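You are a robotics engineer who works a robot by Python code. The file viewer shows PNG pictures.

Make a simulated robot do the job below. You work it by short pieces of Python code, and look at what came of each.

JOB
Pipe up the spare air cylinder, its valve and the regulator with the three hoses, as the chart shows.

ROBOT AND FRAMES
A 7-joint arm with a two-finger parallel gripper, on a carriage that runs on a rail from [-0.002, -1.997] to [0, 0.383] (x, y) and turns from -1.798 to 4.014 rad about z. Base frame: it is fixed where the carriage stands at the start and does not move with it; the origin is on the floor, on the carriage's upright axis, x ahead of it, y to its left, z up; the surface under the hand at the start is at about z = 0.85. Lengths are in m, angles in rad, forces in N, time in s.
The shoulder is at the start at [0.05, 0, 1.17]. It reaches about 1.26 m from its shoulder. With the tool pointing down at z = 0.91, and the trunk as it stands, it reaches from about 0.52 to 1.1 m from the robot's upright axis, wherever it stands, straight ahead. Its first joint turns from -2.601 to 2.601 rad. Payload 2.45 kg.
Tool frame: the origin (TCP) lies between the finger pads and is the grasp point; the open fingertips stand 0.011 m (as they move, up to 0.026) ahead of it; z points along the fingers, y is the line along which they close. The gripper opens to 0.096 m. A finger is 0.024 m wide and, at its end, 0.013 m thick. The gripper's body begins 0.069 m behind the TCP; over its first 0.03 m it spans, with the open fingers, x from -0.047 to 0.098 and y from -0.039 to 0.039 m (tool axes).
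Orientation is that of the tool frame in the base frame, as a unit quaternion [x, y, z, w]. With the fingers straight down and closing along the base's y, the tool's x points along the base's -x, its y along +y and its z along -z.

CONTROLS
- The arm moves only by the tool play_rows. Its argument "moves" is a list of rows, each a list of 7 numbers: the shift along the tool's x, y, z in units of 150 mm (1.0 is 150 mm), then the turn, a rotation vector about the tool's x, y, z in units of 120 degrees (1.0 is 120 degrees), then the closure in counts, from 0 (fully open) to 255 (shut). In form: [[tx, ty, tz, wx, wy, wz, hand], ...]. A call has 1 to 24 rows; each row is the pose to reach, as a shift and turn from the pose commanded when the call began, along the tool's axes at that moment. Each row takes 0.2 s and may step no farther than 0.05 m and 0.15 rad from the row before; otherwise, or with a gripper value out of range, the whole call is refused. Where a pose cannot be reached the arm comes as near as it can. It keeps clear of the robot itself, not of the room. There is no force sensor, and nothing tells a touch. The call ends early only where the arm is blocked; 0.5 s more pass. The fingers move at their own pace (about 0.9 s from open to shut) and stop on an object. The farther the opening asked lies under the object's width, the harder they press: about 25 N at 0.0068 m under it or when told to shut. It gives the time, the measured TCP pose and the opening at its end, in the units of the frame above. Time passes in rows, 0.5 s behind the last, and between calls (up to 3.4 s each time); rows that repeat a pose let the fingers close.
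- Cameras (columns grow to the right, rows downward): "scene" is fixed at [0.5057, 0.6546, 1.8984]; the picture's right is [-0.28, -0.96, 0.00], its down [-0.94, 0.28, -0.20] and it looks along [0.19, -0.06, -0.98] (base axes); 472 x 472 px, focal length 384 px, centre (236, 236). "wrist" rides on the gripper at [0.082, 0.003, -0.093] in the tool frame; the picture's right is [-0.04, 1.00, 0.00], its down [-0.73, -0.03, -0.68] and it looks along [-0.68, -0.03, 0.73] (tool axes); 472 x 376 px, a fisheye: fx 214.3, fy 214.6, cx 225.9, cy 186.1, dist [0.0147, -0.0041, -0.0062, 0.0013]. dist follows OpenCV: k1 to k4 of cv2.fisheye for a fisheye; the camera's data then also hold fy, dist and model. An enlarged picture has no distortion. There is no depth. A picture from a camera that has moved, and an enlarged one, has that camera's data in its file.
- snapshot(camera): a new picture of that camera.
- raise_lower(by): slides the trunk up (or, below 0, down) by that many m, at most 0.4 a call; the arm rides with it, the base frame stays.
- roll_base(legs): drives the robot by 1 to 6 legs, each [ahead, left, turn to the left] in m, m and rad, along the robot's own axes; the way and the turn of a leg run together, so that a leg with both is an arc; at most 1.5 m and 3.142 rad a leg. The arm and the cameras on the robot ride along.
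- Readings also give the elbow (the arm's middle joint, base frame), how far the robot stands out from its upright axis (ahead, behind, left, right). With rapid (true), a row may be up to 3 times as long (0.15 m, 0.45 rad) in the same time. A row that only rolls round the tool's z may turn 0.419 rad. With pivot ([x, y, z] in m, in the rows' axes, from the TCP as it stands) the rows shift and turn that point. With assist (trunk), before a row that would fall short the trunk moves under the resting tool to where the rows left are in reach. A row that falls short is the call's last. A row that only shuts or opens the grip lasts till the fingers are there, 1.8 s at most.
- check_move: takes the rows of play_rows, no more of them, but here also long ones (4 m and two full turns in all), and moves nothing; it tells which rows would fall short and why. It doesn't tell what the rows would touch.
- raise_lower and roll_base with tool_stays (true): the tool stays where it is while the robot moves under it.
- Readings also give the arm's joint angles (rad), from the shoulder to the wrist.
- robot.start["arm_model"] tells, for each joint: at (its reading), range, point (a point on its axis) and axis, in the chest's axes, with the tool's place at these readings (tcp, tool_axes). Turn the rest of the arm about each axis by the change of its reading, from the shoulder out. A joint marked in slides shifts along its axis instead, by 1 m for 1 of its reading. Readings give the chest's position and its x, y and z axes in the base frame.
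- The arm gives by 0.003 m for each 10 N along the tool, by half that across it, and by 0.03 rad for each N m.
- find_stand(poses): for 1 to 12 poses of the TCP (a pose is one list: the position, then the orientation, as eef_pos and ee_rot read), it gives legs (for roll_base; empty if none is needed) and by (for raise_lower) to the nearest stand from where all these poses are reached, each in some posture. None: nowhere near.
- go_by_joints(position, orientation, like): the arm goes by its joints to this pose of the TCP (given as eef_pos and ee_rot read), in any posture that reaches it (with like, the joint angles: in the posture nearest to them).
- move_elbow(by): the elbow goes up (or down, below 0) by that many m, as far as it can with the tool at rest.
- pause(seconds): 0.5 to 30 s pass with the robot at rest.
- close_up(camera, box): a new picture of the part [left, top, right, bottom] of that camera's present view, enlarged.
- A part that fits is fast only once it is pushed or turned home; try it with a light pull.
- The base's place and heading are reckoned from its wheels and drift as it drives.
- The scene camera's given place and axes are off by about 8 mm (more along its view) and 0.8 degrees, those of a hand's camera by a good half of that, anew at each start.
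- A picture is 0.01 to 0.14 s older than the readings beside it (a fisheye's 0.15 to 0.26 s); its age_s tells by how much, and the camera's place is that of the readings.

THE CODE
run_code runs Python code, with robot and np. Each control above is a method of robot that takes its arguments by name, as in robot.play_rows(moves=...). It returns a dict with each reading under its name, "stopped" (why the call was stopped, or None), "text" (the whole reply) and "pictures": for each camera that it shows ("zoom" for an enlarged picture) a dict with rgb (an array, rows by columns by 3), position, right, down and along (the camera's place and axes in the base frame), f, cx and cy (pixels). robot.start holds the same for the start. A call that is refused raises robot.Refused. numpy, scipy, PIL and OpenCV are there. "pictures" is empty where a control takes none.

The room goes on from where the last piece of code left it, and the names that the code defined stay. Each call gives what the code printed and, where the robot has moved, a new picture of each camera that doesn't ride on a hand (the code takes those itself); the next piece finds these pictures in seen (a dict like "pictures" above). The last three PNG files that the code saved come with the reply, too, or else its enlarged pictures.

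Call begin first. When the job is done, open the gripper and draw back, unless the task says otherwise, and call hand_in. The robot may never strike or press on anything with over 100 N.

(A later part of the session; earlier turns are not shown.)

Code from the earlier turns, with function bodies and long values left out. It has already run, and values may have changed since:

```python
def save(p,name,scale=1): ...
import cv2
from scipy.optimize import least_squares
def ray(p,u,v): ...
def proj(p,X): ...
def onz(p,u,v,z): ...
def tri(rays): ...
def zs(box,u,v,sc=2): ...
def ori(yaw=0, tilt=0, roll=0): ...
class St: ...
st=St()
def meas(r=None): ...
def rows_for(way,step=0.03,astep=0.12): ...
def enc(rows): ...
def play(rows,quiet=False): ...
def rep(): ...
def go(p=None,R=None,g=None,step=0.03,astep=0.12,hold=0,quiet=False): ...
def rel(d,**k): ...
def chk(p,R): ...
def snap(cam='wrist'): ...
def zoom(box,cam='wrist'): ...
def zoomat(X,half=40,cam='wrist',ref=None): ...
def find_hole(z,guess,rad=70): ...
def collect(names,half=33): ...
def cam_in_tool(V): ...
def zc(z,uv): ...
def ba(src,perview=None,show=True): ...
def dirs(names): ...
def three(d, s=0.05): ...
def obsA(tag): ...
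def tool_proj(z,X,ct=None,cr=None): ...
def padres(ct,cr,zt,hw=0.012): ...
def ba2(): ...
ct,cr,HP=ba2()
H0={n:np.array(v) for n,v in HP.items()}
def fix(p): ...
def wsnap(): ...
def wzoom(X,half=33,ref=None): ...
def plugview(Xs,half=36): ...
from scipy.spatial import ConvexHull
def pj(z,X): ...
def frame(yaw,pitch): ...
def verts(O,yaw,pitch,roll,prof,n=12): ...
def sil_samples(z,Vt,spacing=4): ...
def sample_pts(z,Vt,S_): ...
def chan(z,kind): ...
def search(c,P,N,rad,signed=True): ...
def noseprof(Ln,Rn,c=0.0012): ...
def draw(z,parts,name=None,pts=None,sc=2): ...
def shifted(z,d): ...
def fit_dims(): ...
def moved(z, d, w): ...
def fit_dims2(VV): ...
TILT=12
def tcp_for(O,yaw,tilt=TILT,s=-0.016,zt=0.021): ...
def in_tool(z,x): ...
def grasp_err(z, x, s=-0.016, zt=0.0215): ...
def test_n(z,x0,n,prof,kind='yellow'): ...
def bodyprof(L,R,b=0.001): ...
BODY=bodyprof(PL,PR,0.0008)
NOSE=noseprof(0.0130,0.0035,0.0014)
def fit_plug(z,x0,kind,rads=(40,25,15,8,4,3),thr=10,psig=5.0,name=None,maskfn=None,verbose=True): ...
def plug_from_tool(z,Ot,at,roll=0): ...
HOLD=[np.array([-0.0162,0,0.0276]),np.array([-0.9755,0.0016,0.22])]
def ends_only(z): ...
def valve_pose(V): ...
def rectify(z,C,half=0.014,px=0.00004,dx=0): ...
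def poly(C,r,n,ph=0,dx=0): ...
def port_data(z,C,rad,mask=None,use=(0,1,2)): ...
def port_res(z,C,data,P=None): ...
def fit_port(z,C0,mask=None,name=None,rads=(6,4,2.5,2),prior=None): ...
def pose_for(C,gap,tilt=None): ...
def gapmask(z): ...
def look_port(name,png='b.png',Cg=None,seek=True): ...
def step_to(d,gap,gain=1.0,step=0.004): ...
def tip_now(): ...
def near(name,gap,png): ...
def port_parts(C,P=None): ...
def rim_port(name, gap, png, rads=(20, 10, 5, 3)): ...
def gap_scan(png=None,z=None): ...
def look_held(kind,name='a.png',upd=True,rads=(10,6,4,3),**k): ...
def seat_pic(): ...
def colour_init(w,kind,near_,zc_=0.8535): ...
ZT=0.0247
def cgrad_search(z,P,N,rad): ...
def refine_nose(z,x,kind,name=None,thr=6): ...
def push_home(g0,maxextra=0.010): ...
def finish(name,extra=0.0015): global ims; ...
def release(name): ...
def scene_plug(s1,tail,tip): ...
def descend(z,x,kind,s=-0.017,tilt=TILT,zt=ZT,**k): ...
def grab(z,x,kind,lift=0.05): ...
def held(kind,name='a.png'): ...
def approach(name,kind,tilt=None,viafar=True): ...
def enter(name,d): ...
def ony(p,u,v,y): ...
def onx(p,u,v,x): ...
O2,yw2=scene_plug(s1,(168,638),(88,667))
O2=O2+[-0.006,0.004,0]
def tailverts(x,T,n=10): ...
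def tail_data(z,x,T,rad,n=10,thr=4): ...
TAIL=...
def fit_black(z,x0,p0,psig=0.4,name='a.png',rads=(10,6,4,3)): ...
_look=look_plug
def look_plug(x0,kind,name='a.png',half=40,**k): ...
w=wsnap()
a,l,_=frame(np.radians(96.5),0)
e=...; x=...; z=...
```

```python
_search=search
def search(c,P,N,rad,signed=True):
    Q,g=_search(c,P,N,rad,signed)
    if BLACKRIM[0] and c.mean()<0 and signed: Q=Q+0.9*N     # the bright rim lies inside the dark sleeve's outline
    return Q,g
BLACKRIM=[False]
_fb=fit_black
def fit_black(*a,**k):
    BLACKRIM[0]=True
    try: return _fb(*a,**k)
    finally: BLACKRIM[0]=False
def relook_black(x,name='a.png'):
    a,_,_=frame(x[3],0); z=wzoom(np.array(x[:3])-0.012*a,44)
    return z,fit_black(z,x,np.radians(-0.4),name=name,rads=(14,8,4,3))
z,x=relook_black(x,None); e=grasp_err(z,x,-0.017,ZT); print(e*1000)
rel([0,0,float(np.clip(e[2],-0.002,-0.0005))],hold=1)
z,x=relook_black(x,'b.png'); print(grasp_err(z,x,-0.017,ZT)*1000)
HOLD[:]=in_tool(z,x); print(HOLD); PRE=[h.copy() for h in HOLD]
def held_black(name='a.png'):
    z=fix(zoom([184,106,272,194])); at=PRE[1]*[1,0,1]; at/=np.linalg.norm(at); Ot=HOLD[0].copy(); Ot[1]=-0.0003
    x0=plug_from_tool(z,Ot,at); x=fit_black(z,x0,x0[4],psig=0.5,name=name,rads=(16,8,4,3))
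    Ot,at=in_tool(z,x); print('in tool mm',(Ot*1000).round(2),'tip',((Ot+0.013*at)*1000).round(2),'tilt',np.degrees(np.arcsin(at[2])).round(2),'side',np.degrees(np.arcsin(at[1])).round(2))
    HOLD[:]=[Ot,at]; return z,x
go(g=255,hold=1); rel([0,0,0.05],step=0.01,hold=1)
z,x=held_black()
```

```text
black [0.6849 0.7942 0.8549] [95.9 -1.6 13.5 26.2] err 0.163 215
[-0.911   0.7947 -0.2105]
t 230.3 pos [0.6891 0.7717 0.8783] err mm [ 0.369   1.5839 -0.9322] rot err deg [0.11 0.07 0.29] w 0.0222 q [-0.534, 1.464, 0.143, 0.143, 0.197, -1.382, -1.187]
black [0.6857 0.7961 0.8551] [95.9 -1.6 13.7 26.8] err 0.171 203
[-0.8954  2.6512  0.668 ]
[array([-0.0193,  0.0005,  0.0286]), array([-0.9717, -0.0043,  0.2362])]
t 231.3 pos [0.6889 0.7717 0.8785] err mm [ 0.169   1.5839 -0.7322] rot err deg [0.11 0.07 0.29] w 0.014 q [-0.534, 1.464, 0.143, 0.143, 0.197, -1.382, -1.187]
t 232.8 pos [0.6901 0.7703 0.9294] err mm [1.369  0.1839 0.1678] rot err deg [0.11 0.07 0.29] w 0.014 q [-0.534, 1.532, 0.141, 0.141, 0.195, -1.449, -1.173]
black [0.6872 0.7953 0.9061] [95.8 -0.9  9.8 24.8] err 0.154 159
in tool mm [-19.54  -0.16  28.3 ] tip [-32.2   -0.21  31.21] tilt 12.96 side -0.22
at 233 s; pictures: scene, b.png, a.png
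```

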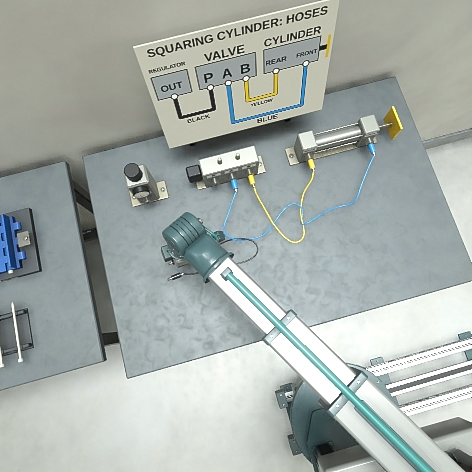

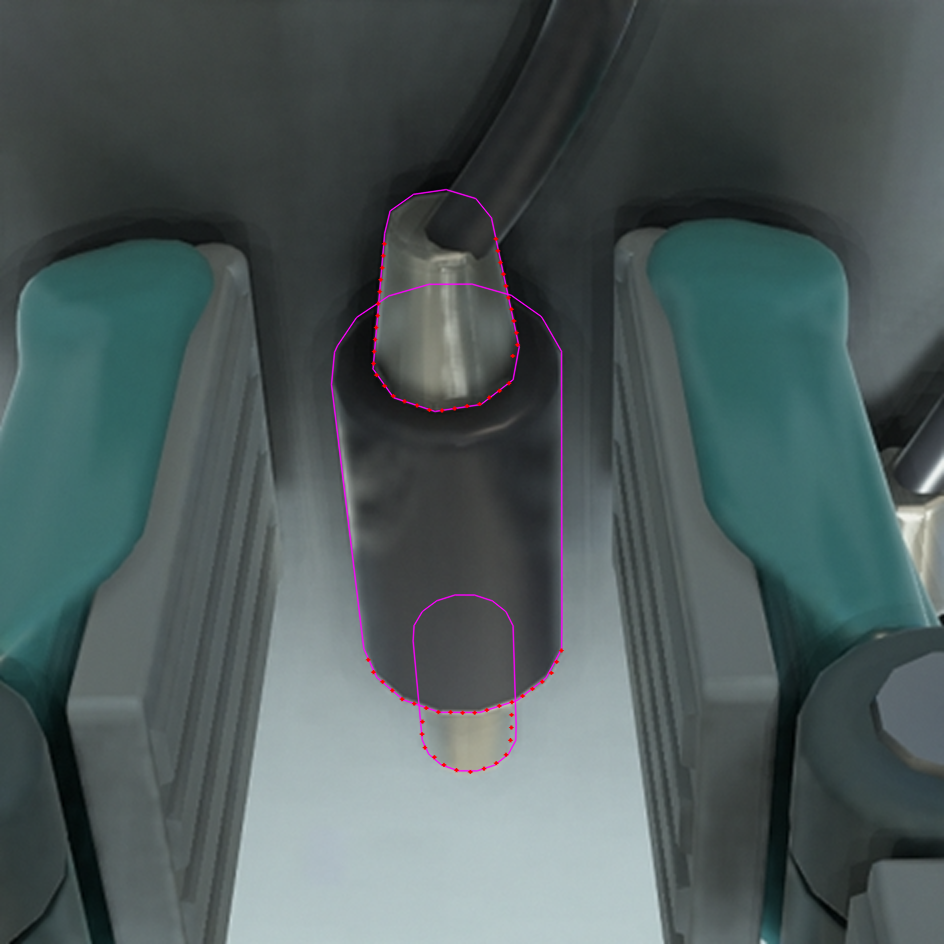

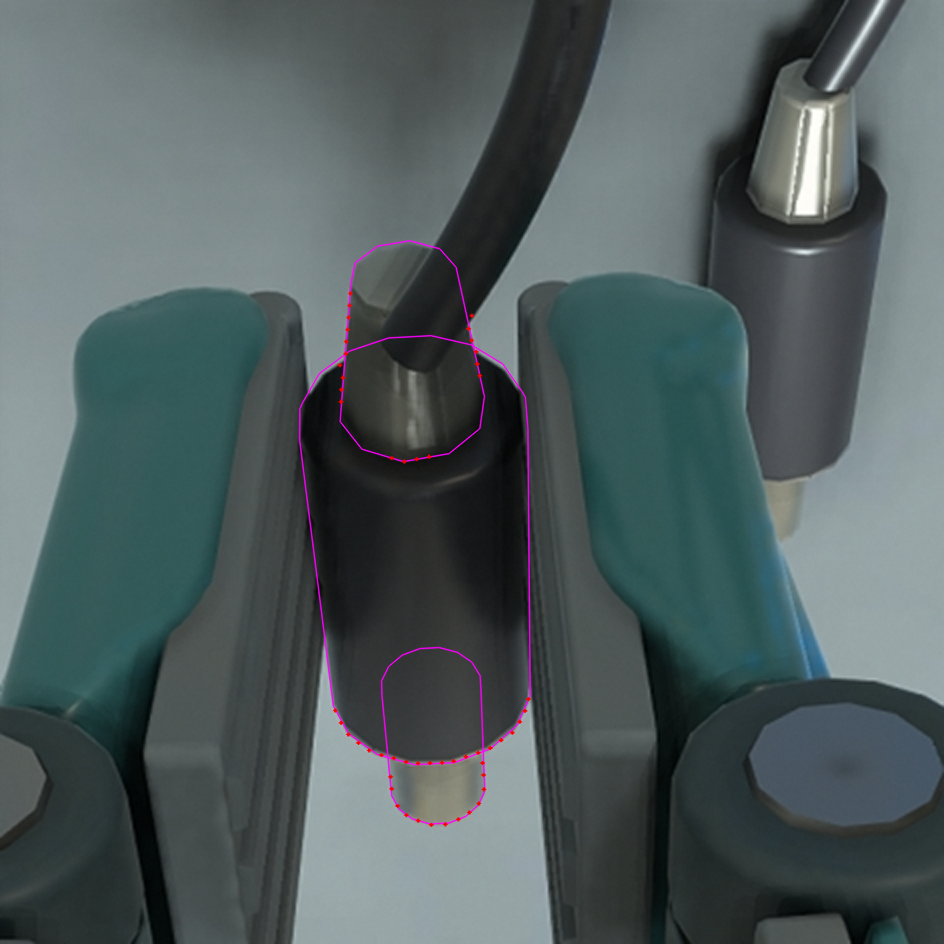

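```python
go([0.73,0.735,0.94],ori(55,12),step=0.015,astep=0.08)
go([0.765,0.65,0.94],ori(10,12),step=0.015,astep=0.08,hold=1)
save(wsnap(),'c.png',2)
p,R=pose_for(H0['P'],0.045,12.5); go(p,R,step=0.015,astep=0.08,hold=1)
held_black()
z,C,d=approach('P',None,viafar=False)
```

```text
t 235.1 pos [0.7308 0.7357 0.9392] err mm [ 0.8  0.7 -0.8] rot err deg [ 0.24 -0.05  0.15] w 0.014 q [-0.496, 1.546, 0.14, 0.138, 0.101, -1.358, -0.492]
t 237.5 pos [0.7646 0.6512 0.9411] err mm [-0.4  1.2  1.1] rot err deg [-0.02  0.02  0.03] w 0.014 q [-0.419, 1.546, 0.134, 0.134, -0.047, -1.344, 0.234]
t 238.6 pos [0.7849 0.6291 0.9233] err mm [-1.706   2.293  -0.8036] rot err deg [-0.23  0.1   0.32] w 0.014 q [-0.391, 1.524, 0.141, 0.14, -0.084, -1.326, 0.393]
black [0.8114 0.6288 0.8982] [-0.1  0.1 12.8 -2.5] err 0.223 183
in tool mm [-20.77  -0.14  29.81] tip [-33.48  -0.1   32.54] tilt 12.1 side 0.15
t 239.7 pos [0.803  0.6291 0.9257] err mm [-0.0727  2.4994  0.5796] rot err deg [-0.22  0.1   0.2 ] w 0.014 q [-0.382, 1.529, 0.15, 0.148, -0.082, -1.33, 0.382]
port [0.8703 0.6275 0.9014] fit 0.28 [90, 104, 71] hole - tip mm [27.17 -0.79  0.12] plug yaw,pitch [-0.09  0.05]
port [0.8683 0.6268 0.9019] fit 0.286 [92, 111, 74] hole - tip mm [14.75 -0.25 -0.38] plug yaw,pitch [-0.06  0.13]
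port [0.8701 0.6265 0.9002] fit 0.26 [96, 112, 73] hole - tip mm [11.44  0.25  1.26] plug yaw,pitch [-0.01  0.09]
at 242 s; pictures: scene, c.png, a.png, b.png
```

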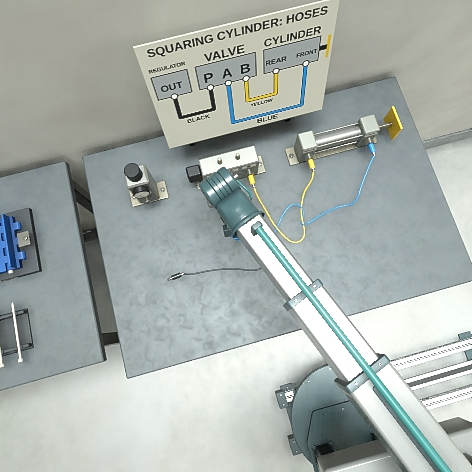

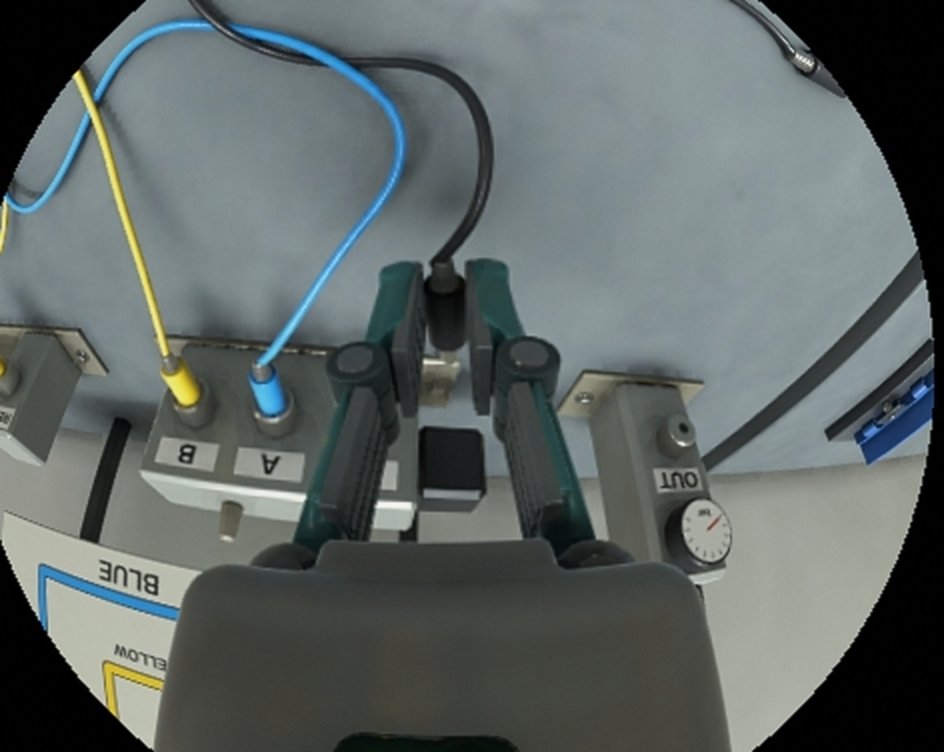

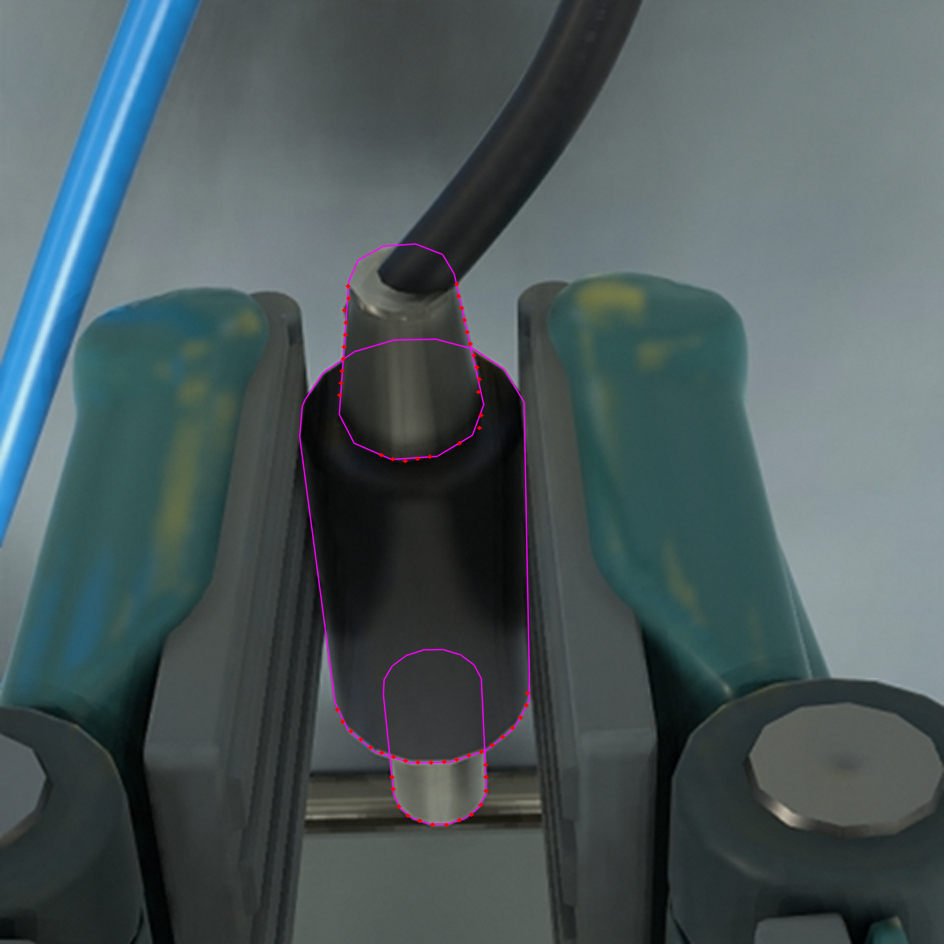

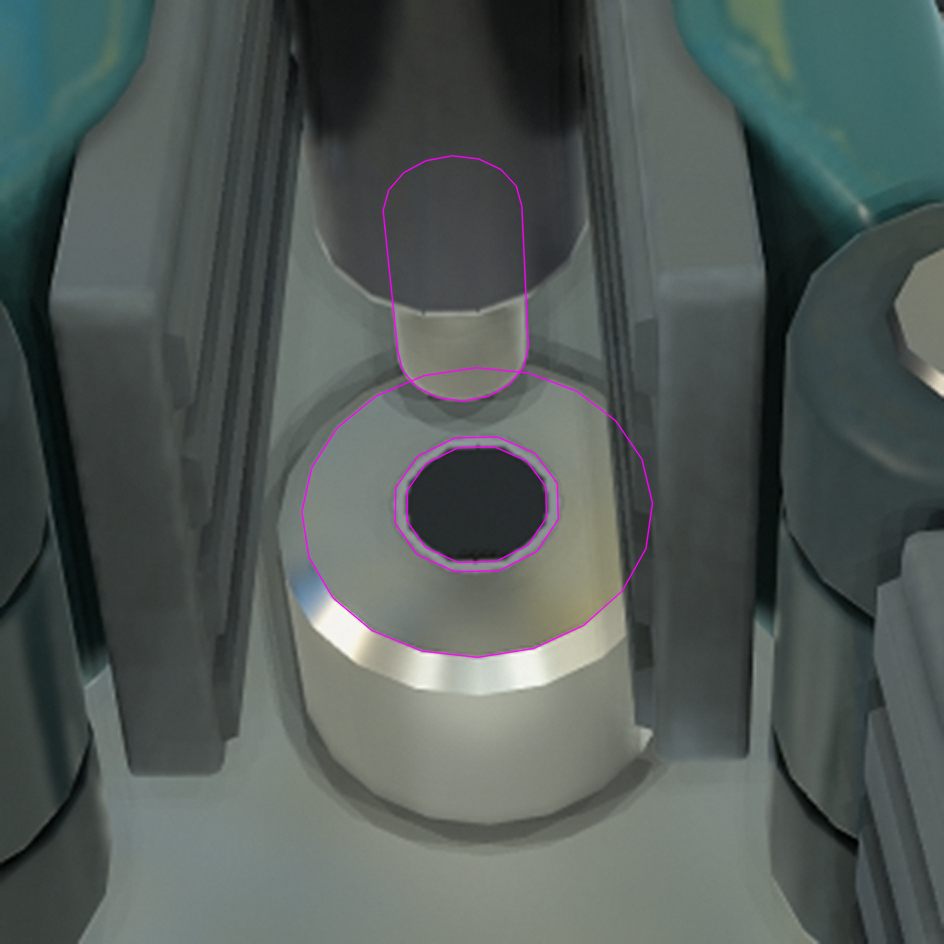

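```python
at=np.array([-np.cos(np.radians(12.5)),0.001,np.sin(np.radians(12.5))]); HOLD[:]=[np.array([-0.02015,-0.00013,0.02905]),at]
z,C,d=near('P',0.012,None)
step_to(d,0.009); z,C,d=near('P',0.0112,None)
g_=enter('P',d)
```

```text
port [0.87   0.6265 0.9002] fit 0.286 [96, 113, 73] hole - tip mm [12.18  0.24  0.71] plug yaw,pitch [-0.1  -0.31]
port [0.8707 0.6281 0.9016] fit 0.289 [99, 101, 73] hole - tip mm [9.13 0.23 1.  ] plug yaw,pitch [-0.09 -0.37]
port [0.8679 0.6267 0.9026] fit 0.273 [58, 70, 79] hole - tip mm [ 2.71 -0.1   0.37] plug yaw,pitch [-0.16 -0.27]
t 244.5 pos [0.8336 0.6282 0.9266] err mm [-0.7104  2.4171  0.1712] rot err deg [0.03 0.33 0.12] w 0.014 q [-0.365, 1.531, 0.164, 0.162, -0.075, -1.332, 0.367]
gap body-face mm 8.5 score 12.0 10.5
at 245 s; pictures: scene, a.png, b.png
```

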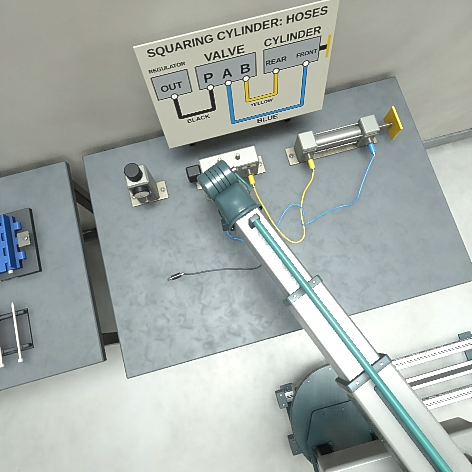

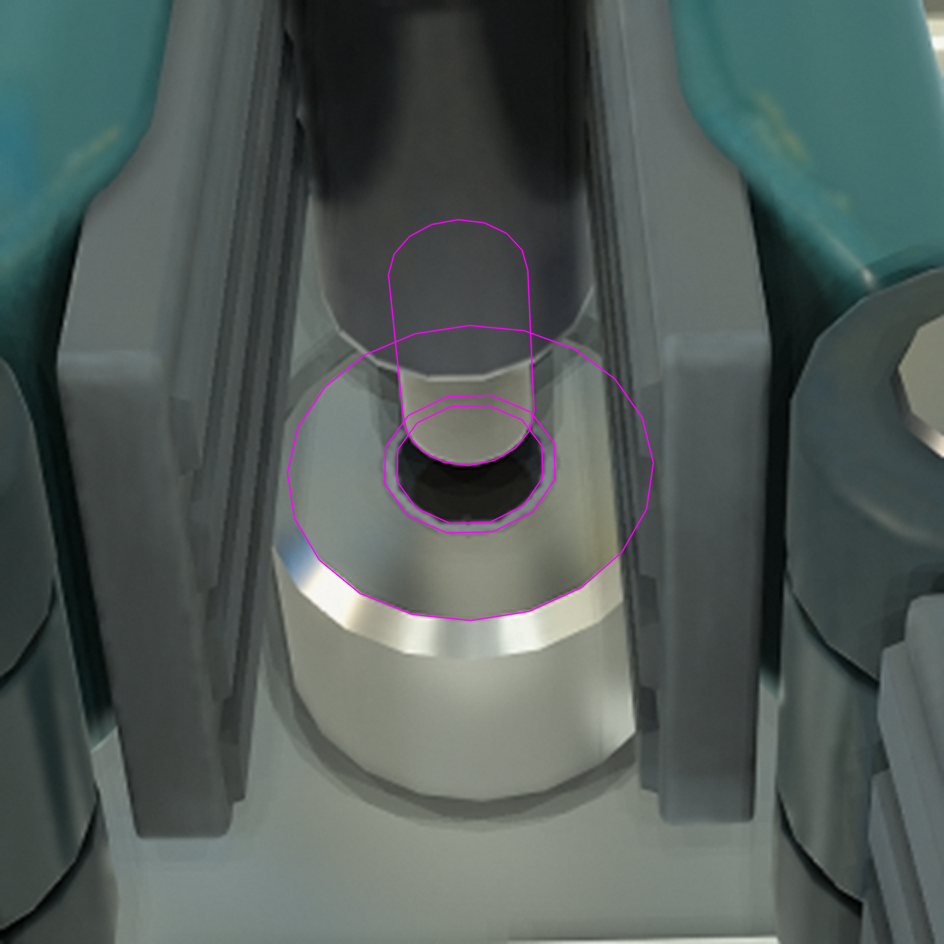

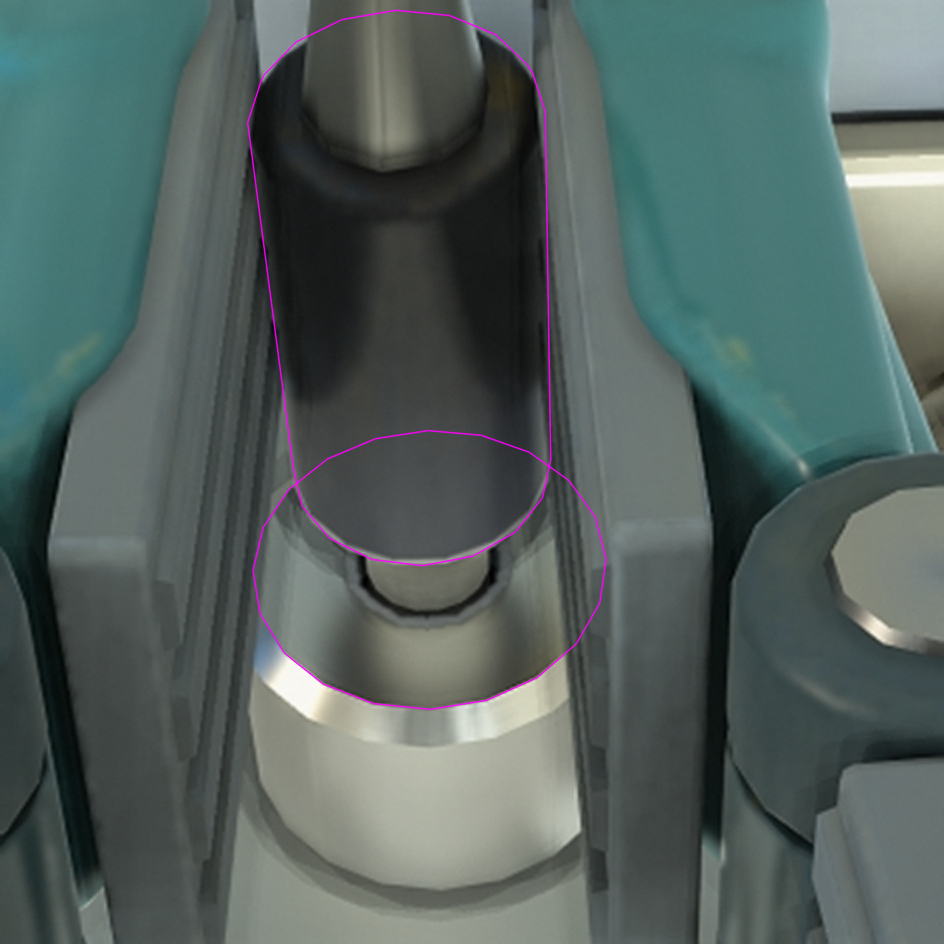

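```python
ims=[]; g_=push_home(g_)
if g_<0.0007:
    gs_=finish('P',0.0015)
    if max(gs_)<0.0007: release('P')
```

```text
t 245.2 pos [0.8357 0.628  0.9262] err mm [-2.6104  2.2411 -0.2288] rot err deg [0.04 0.1  0.  ] w 0.014 q [-0.365, 1.529, 0.164, 0.164, -0.075, -1.328, 0.367]
gap body-face mm 7.1 score 12.0 9.8
t 245.9 pos [0.8373 0.6263 0.927 ] err mm [-5.0103  0.5651  0.5712] rot err deg [0.03 0.21 0.12] w 0.014 q [-0.363, 1.531, 0.166, 0.166, -0.073, -1.333, 0.365]
gap body-face mm 4.9 score 12.0 9.7
t 246.7 pos [0.8431 0.6271 0.9269] err mm [-3.2102  1.3891  0.4712] rot err deg [0.04 0.57 0.  ] w 0.014 q [-0.361, 1.531, 0.168, 0.168, -0.07, -1.335, 0.36]
gap body-face mm 1.9 score 12.0 10.2
t 247.3 pos [0.8434 0.627  0.927 ] err mm [-5.4102  1.3041  0.5712] rot err deg [0.13 0.79 0.24] w 0.014 q [-0.36, 1.531, 0.169, 0.168, -0.068, -1.339, 0.358]
gap body-face mm -0.4 score 12.0 10.9
t 247.8 pos [0.8434 0.627  0.9271] err mm [-6.9101  1.3131  0.6712] rot err deg [0.13 0.91 0.24] w 0.014 q [-0.36, 1.531, 0.169, 0.168, -0.068, -1.34, 0.358]
gap body-face mm -0.4 score 12.0 10.3
t 248.9 pos [0.8429 0.6271 0.9265] err mm [2.5076 1.3536 0.0712] rot err deg [ 0.02 -0.24  0.12] w 0.014 q [-0.363, 1.531, 0.166, 0.166, -0.077, -1.321, 0.365]
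gap body-face mm -0.2 score 12.0 9.2
light pull moved it by mm 0.2
t 249.6 pos [0.8431 0.6271 0.9267] err mm [-3.2923  1.3896  0.2712] rot err deg [0.14 0.1  0.13] w 0.014 q [-0.361, 1.531, 0.168, 0.168, -0.075, -1.328, 0.363]
gap body-face mm -0.1 score 12.0 9.5
t 253.2 pos [0.8183 0.6265 0.9772] err mm [-0.0924  0.7776  0.7712] rot err deg [0.24 0.1  0.25] w 0.028 q [-0.372, 1.595, 0.155, 0.155, -0.075, -1.391, 0.367]
at 253 s; pictures: scene, c.png, a.png, b.png
```

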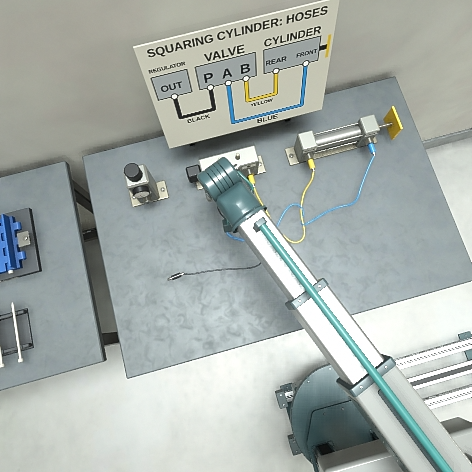

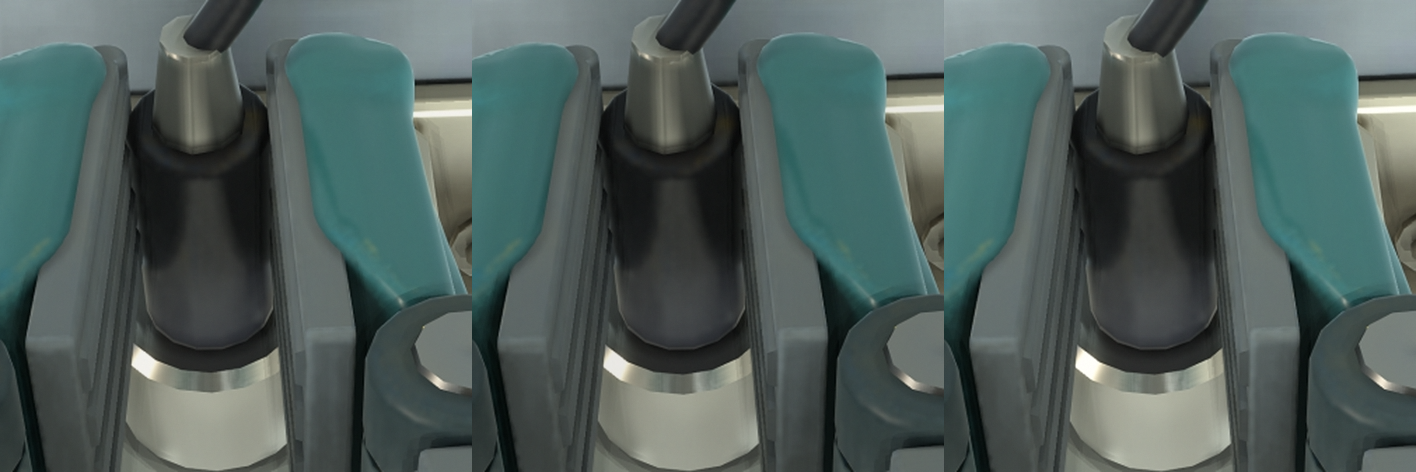

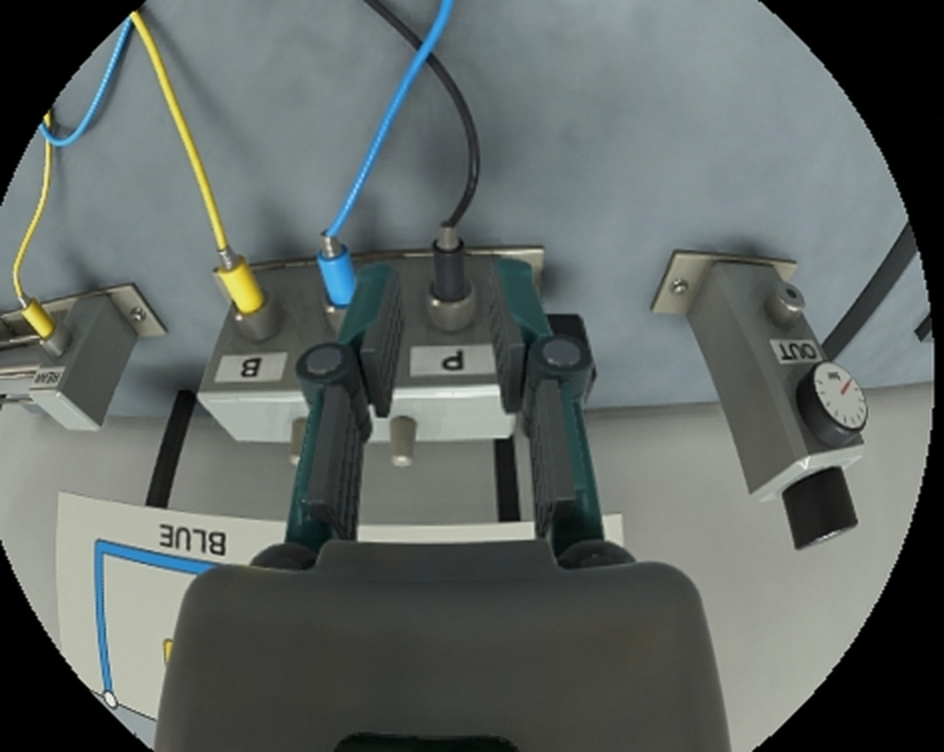

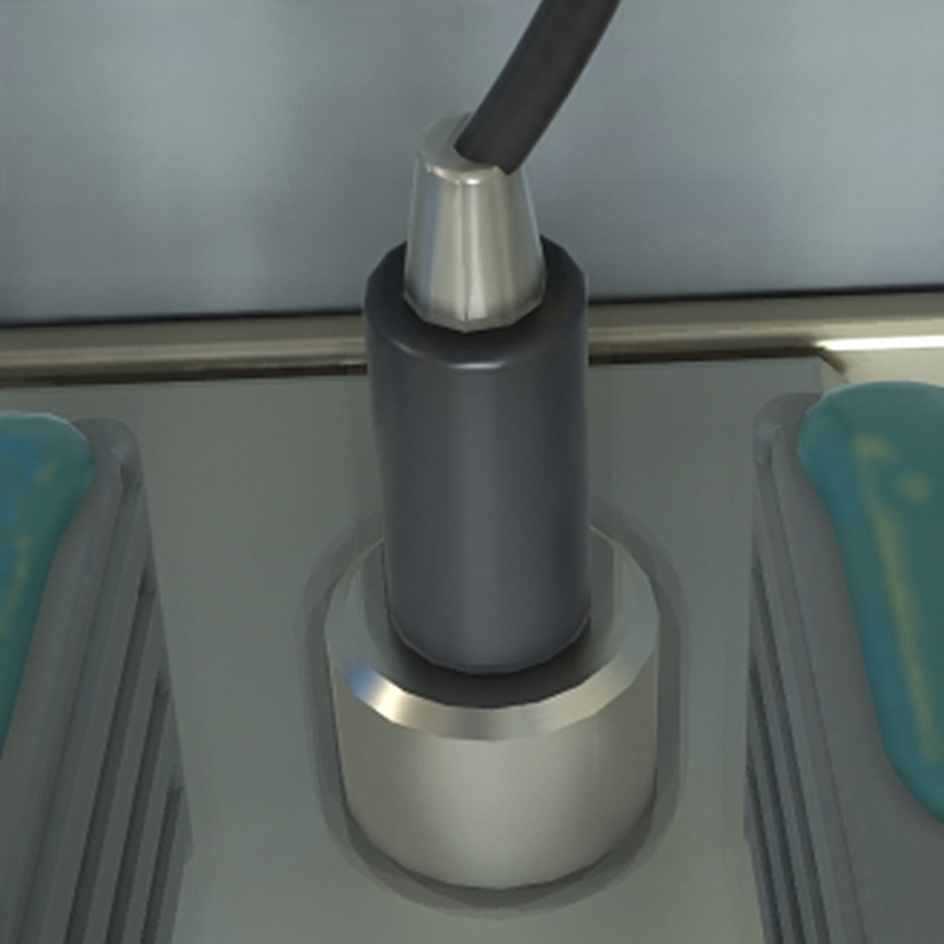

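```python
s2=zoom([150,245,210,305],'scene')
T2=15; ZT2=0.0253
p,R=tcp_for(O2,yw2,tilt=T2,zt=ZT2)
go([0.74,0.70,0.99],ori(35,T2)); go(p+[0,0,0.09],R); go(p+[0,0,0.04],R,hold=1)
w=wsnap(); save(w,'b.png',2)
x0=np.r_[O2,np.radians(yw2),0,0]
z,x=look_plug(x0,'black'); print(grasp_err(z,x,-0.018,ZT2)*1000)
```

```text
t 254.8 pos [0.7411 0.7003 0.9898] err mm [ 1.1  0.3 -0.2] rot err deg [-0.02 -0.3  -0.28] w 0.028 q [-0.464, 1.611, 0.127, 0.127, 0.038, -1.347, -0.161]
t 257.2 pos [0.6561 0.79   0.9662] err mm [ 0.6309  0.7947 -1.7379] rot err deg [ 0.04  0.09 -0.04] w 0.028 q [-0.567, 1.58, 0.129, 0.127, 0.234, -1.457, -1.094]
t 258.2 pos [0.6567 0.7902 0.9178] err mm [ 1.2309  0.9947 -0.1379] rot err deg [ 0.04 -0.08  0.02] w 0.028 q [-0.567, 1.511, 0.129, 0.129, 0.236, -1.393, -1.11]
black [0.6536 0.8145 0.852 ] [96.  -1.   7.  -0.4] err 0.129 181
[ -0.7598  -0.406  -40.5143]
at 258 s; pictures: scene, b.png, a.png
```

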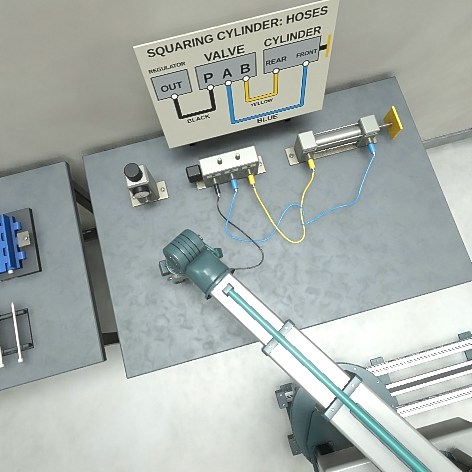

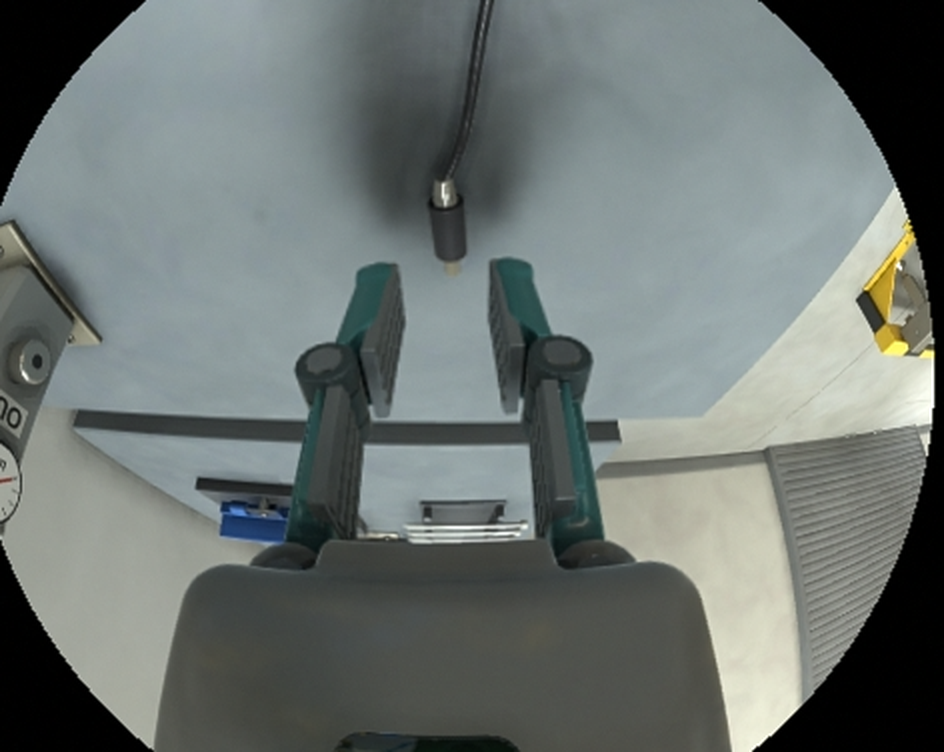

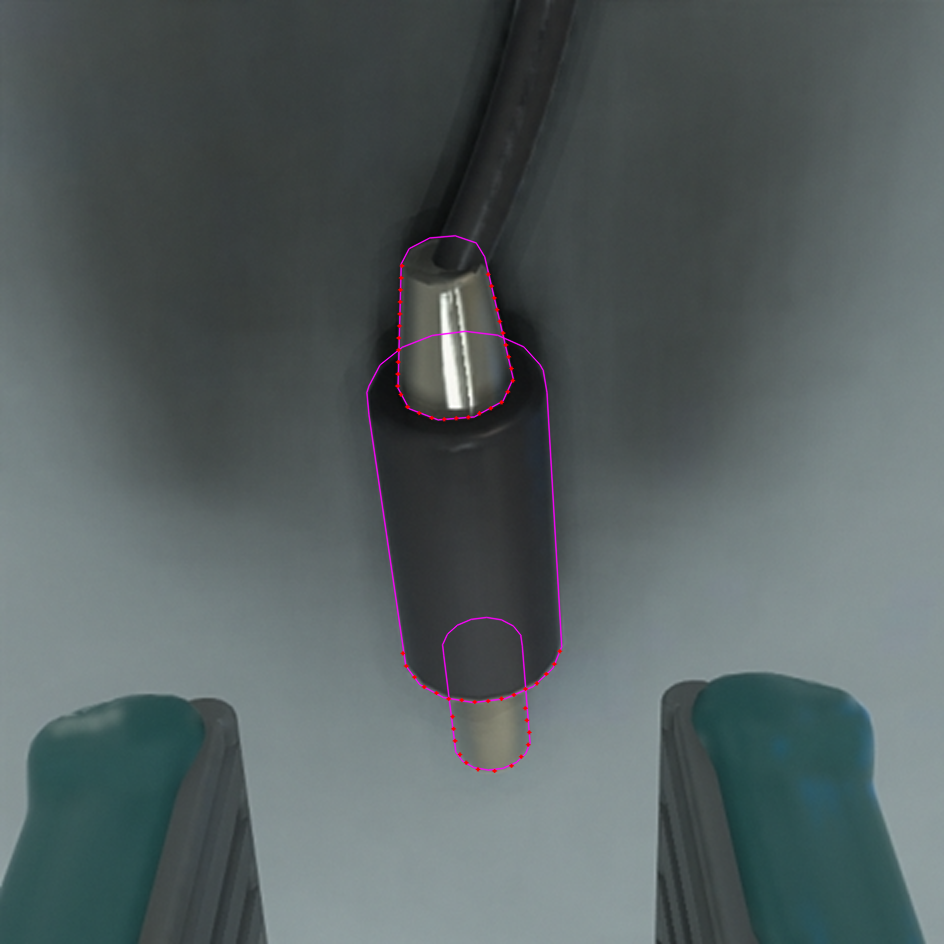

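```python
yw_=np.degrees(x[3])
for above,stp in ((0.014,0.012),(0.005,0.004),(0.0008,0.002)):
    e=grasp_err(z,x,-0.017,ZT2); e[2]=min(e[2]+above,0)
    go(st.p+e,ori(yw_,T2),step=stp,hold=1)
    z,x=look_plug(x,'black',None); z,x=relook_black(x); print('to go',(grasp_err(z,x,-0.017,ZT2)*1000).round(1))
```

```text
t 259.5 pos [0.6556 0.7903 0.8927] err mm [0.9943 0.5062 1.2945] rot err deg [-0.11 -0.03 -0.15] w 0.028 q [-0.567, 1.475, 0.131, 0.131, 0.241, -1.365, -1.155]
black [0.6534 0.8139 0.855 ] [96.1 -1.3  2.2  0.8] err 0.118 210
black [0.6534 0.8139 0.855 ] [96.1 -1.4  2.1  0.9] err 0.158 210
to go [  0.4   0.6 -12.1]
t 260.2 pos [0.6562 0.7913 0.8844] err mm [1.2079 0.8691 0.0998] rot err deg [-0.04  0.05 -0.14] w 0.028 q [-0.567, 1.464, 0.133, 0.131, 0.241, -1.356, -1.157]
black [0.6536 0.8146 0.8527] [95.9 -1.4  2.4  1.3] err 0.137 216
black [0.6536 0.8145 0.8528] [95.9 -1.5  2.2  1.9] err 0.146 215
to go [ 0.4  0.3 -6.3]
t 261.2 pos [0.6566 0.7907 0.8778] err mm [ 1.2533 -0.0756 -1.0401] rot err deg [-0.11 -0.03 -0.15] w 0.028 q [-0.569, 1.457, 0.133, 0.133, 0.243, -1.347, -1.157]
black [0.6543 0.814  0.8533] [95.8 -1.5  2.1  2.2] err 0.113 212
black [0.6543 0.8141 0.8533] [95.8 -1.5  1.8  2.3] err 0.093 210
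to go [ 0.3 -0.1  0.3]
at 261 s; pictures: scene, a.png
```

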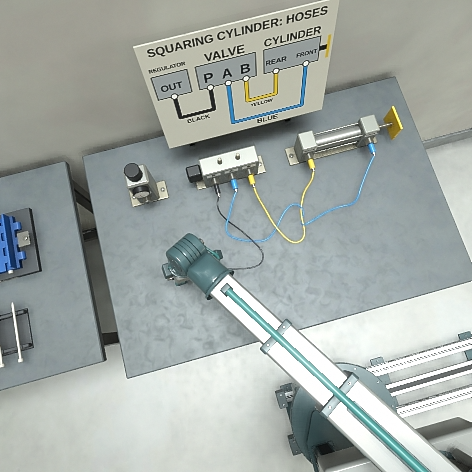

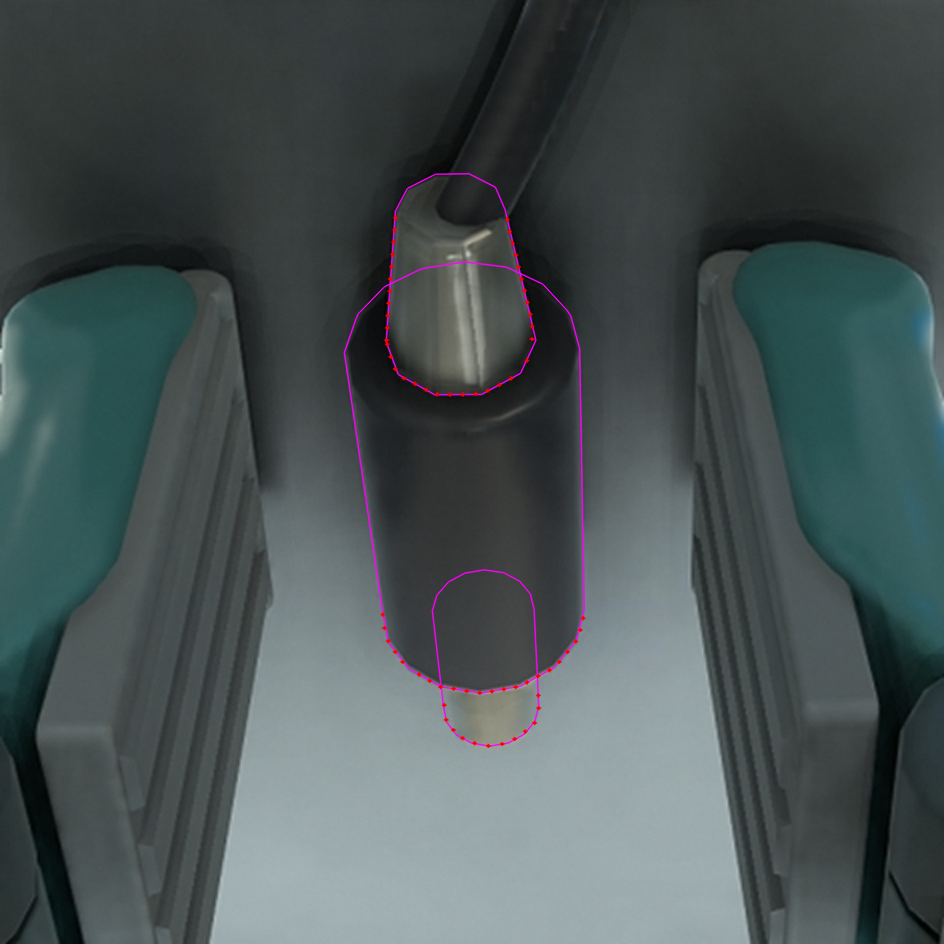

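```python
HOLD[:]=in_tool(z,x); print(HOLD); PRE=[h.copy() for h in HOLD]
go(g=255,hold=1); rel([0,0,0.05],step=0.01,hold=1)
z,x=held_black(None); Hs=[[h.copy() for h in HOLD]]
go([0.71,0.80,0.932],ori(50,T2),step=0.015,astep=0.08)
go([0.76,0.815,0.93],ori(8,T2),step=0.015,astep=0.08,hold=1)
z,x=held_black(); Hs.append([h.copy() for h in HOLD])
save(wsnap(),'b.png',2)
```

```text
[array([-0.0163, -0.0003,  0.0298]), array([-0.9589,  0.0022,  0.2836])]
t 262.1 pos [0.6565 0.7907 0.8777] err mm [ 1.1533 -0.0756 -1.1401] rot err deg [-0.11 -0.03 -0.15] w 0.0141 q [-0.569, 1.457, 0.133, 0.131, 0.243, -1.347, -1.157]
t 263.7 pos [0.6547 0.7913 0.9267] err mm [-0.6467  0.5244 -2.1401] rot err deg [-0.04  0.05 -0.14] w 0.0141 q [-0.569, 1.525, 0.131, 0.129, 0.239, -1.414, -1.14]
black [0.6529 0.8132 0.9044] [95.5 -1.2  1.4 16.7] err 0.176 169
in tool mm [-15.04  -0.16  27.38] tip [-27.52  -0.23  31.  ] tilt 16.18 side -0.31
t 266.4 pos [0.71   0.8015 0.9314] err mm [ 0.   1.5 -0.6] rot err deg [-0.08  0.13 -0.02] w 0.0141 q [-0.586, 1.532, 0.141, 0.141, 0.08, -1.283, -0.312]
t 268.9 pos [0.7608 0.8154 0.9301] err mm [0.8 0.4 0.1] rot err deg [0.05 0.14 0.34] w 0.0141 q [-0.616, 1.532, 0.168, 0.168, -0.117, -1.299, 0.476]
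black [0.7834 0.8183 0.9061] [ 8.3 -0.9  0.8  0.6] err 0.167 161
in tool mm [-16.06  -0.14  28.53] tip [-28.57  -0.14  32.07] tilt 15.83 side 0.02
at 269 s; pictures: scene, a.png, b.png
```

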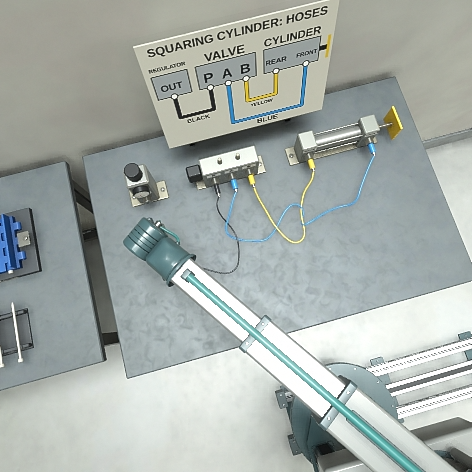

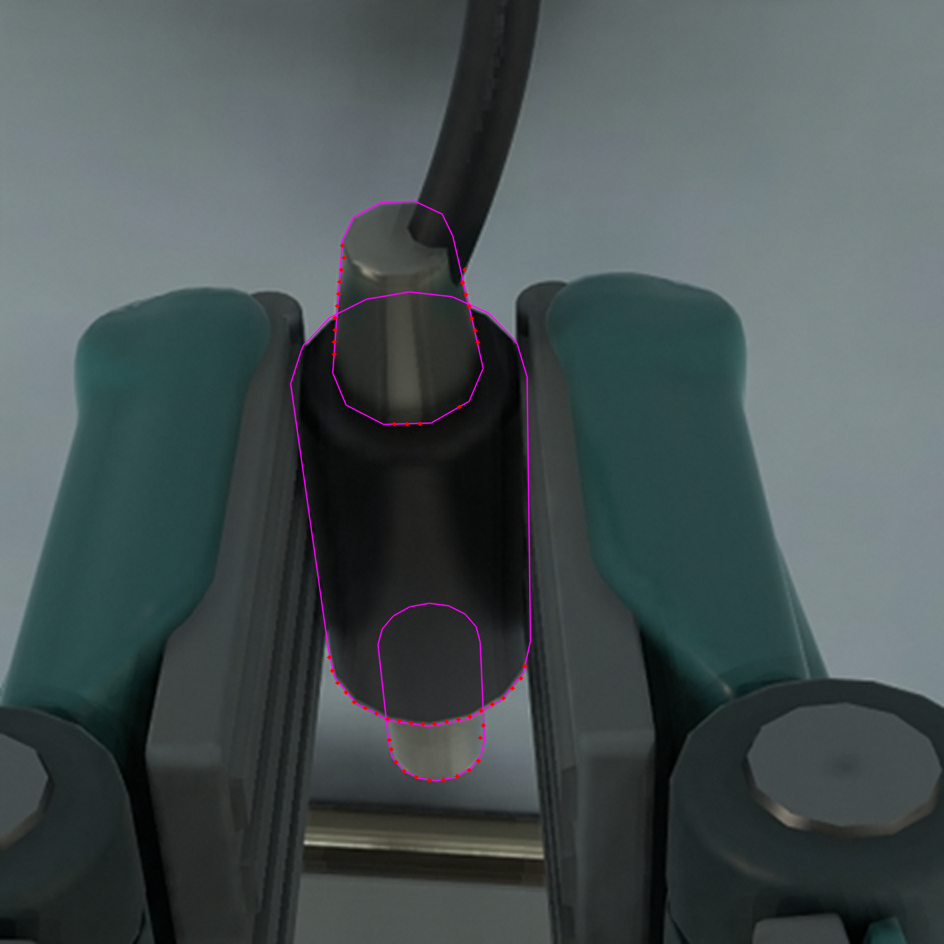

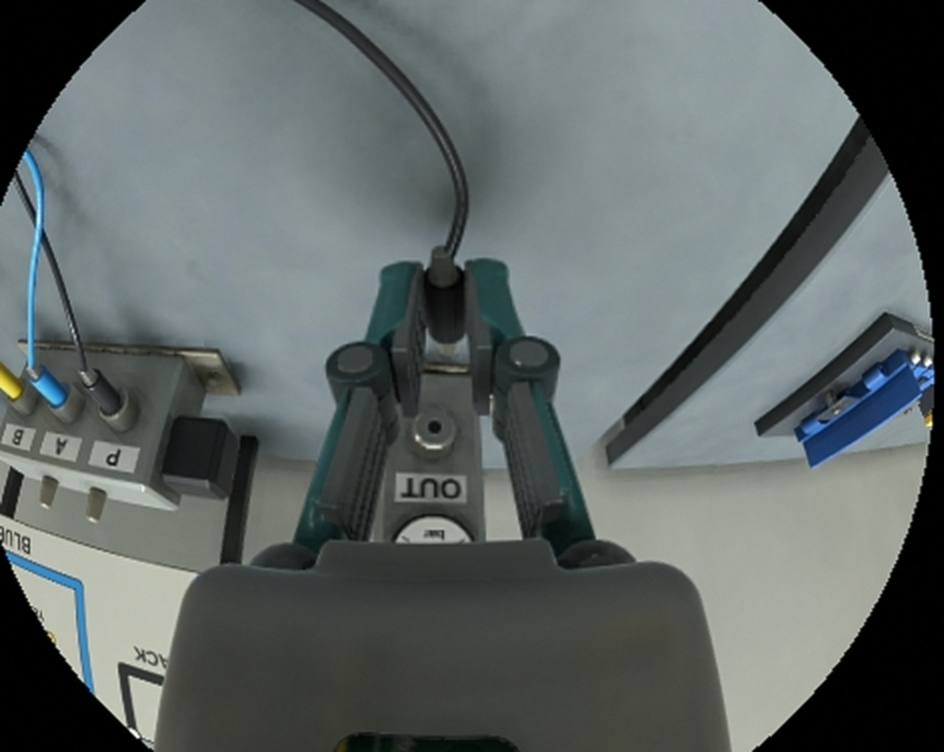

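```python
Ot,at=HOLD; r_=(Ot-ct)/np.linalg.norm(Ot-ct); HOLD[0]=Ot+0.001*r_; print(HOLD)
z,C,d=approach('OUT',None,tilt=15.7); save(wsnap(),'c.png',2)
```

```text
[array([-0.0167, -0.0002,  0.0293]), array([-0.9621,  0.0003,  0.2727])]
t 270.1 pos [0.7895 0.8233 0.9231] err mm [-0.0335  1.6354 -1.6602] rot err deg [ 0.05 -0.28  0.  ] w 0.0141 q [-0.616, 1.524, 0.183, 0.182, -0.162, -1.297, 0.635]
t 271.1 pos [0.8068 0.8225 0.9232] err mm [-0.7332  0.9434 -1.5602] rot err deg [ 0.18 -0.29 -0.09] w 0.0141 q [-0.602, 1.525, 0.19, 0.19, -0.157, -1.297, 0.621]
port [0.8743 0.8212 0.9007] fit 0.38 [90, 106, 71] hole - tip mm [29.84 -0.47  1.03] plug yaw,pitch [-0.41  0.01]
port [0.872  0.8211 0.9016] fit 0.422 [99, 115, 82] hole - tip mm [12.96 -1.09  1.2 ] plug yaw,pitch [-0.5  -0.05]
port [0.871  0.8211 0.9019] fit 0.455 [74, 85, 72] hole - tip mm [ 9.05  0.33 -0.51] plug yaw,pitch [-0.43  0.02]
at 273 s; pictures: scene, b.png, c.png
```

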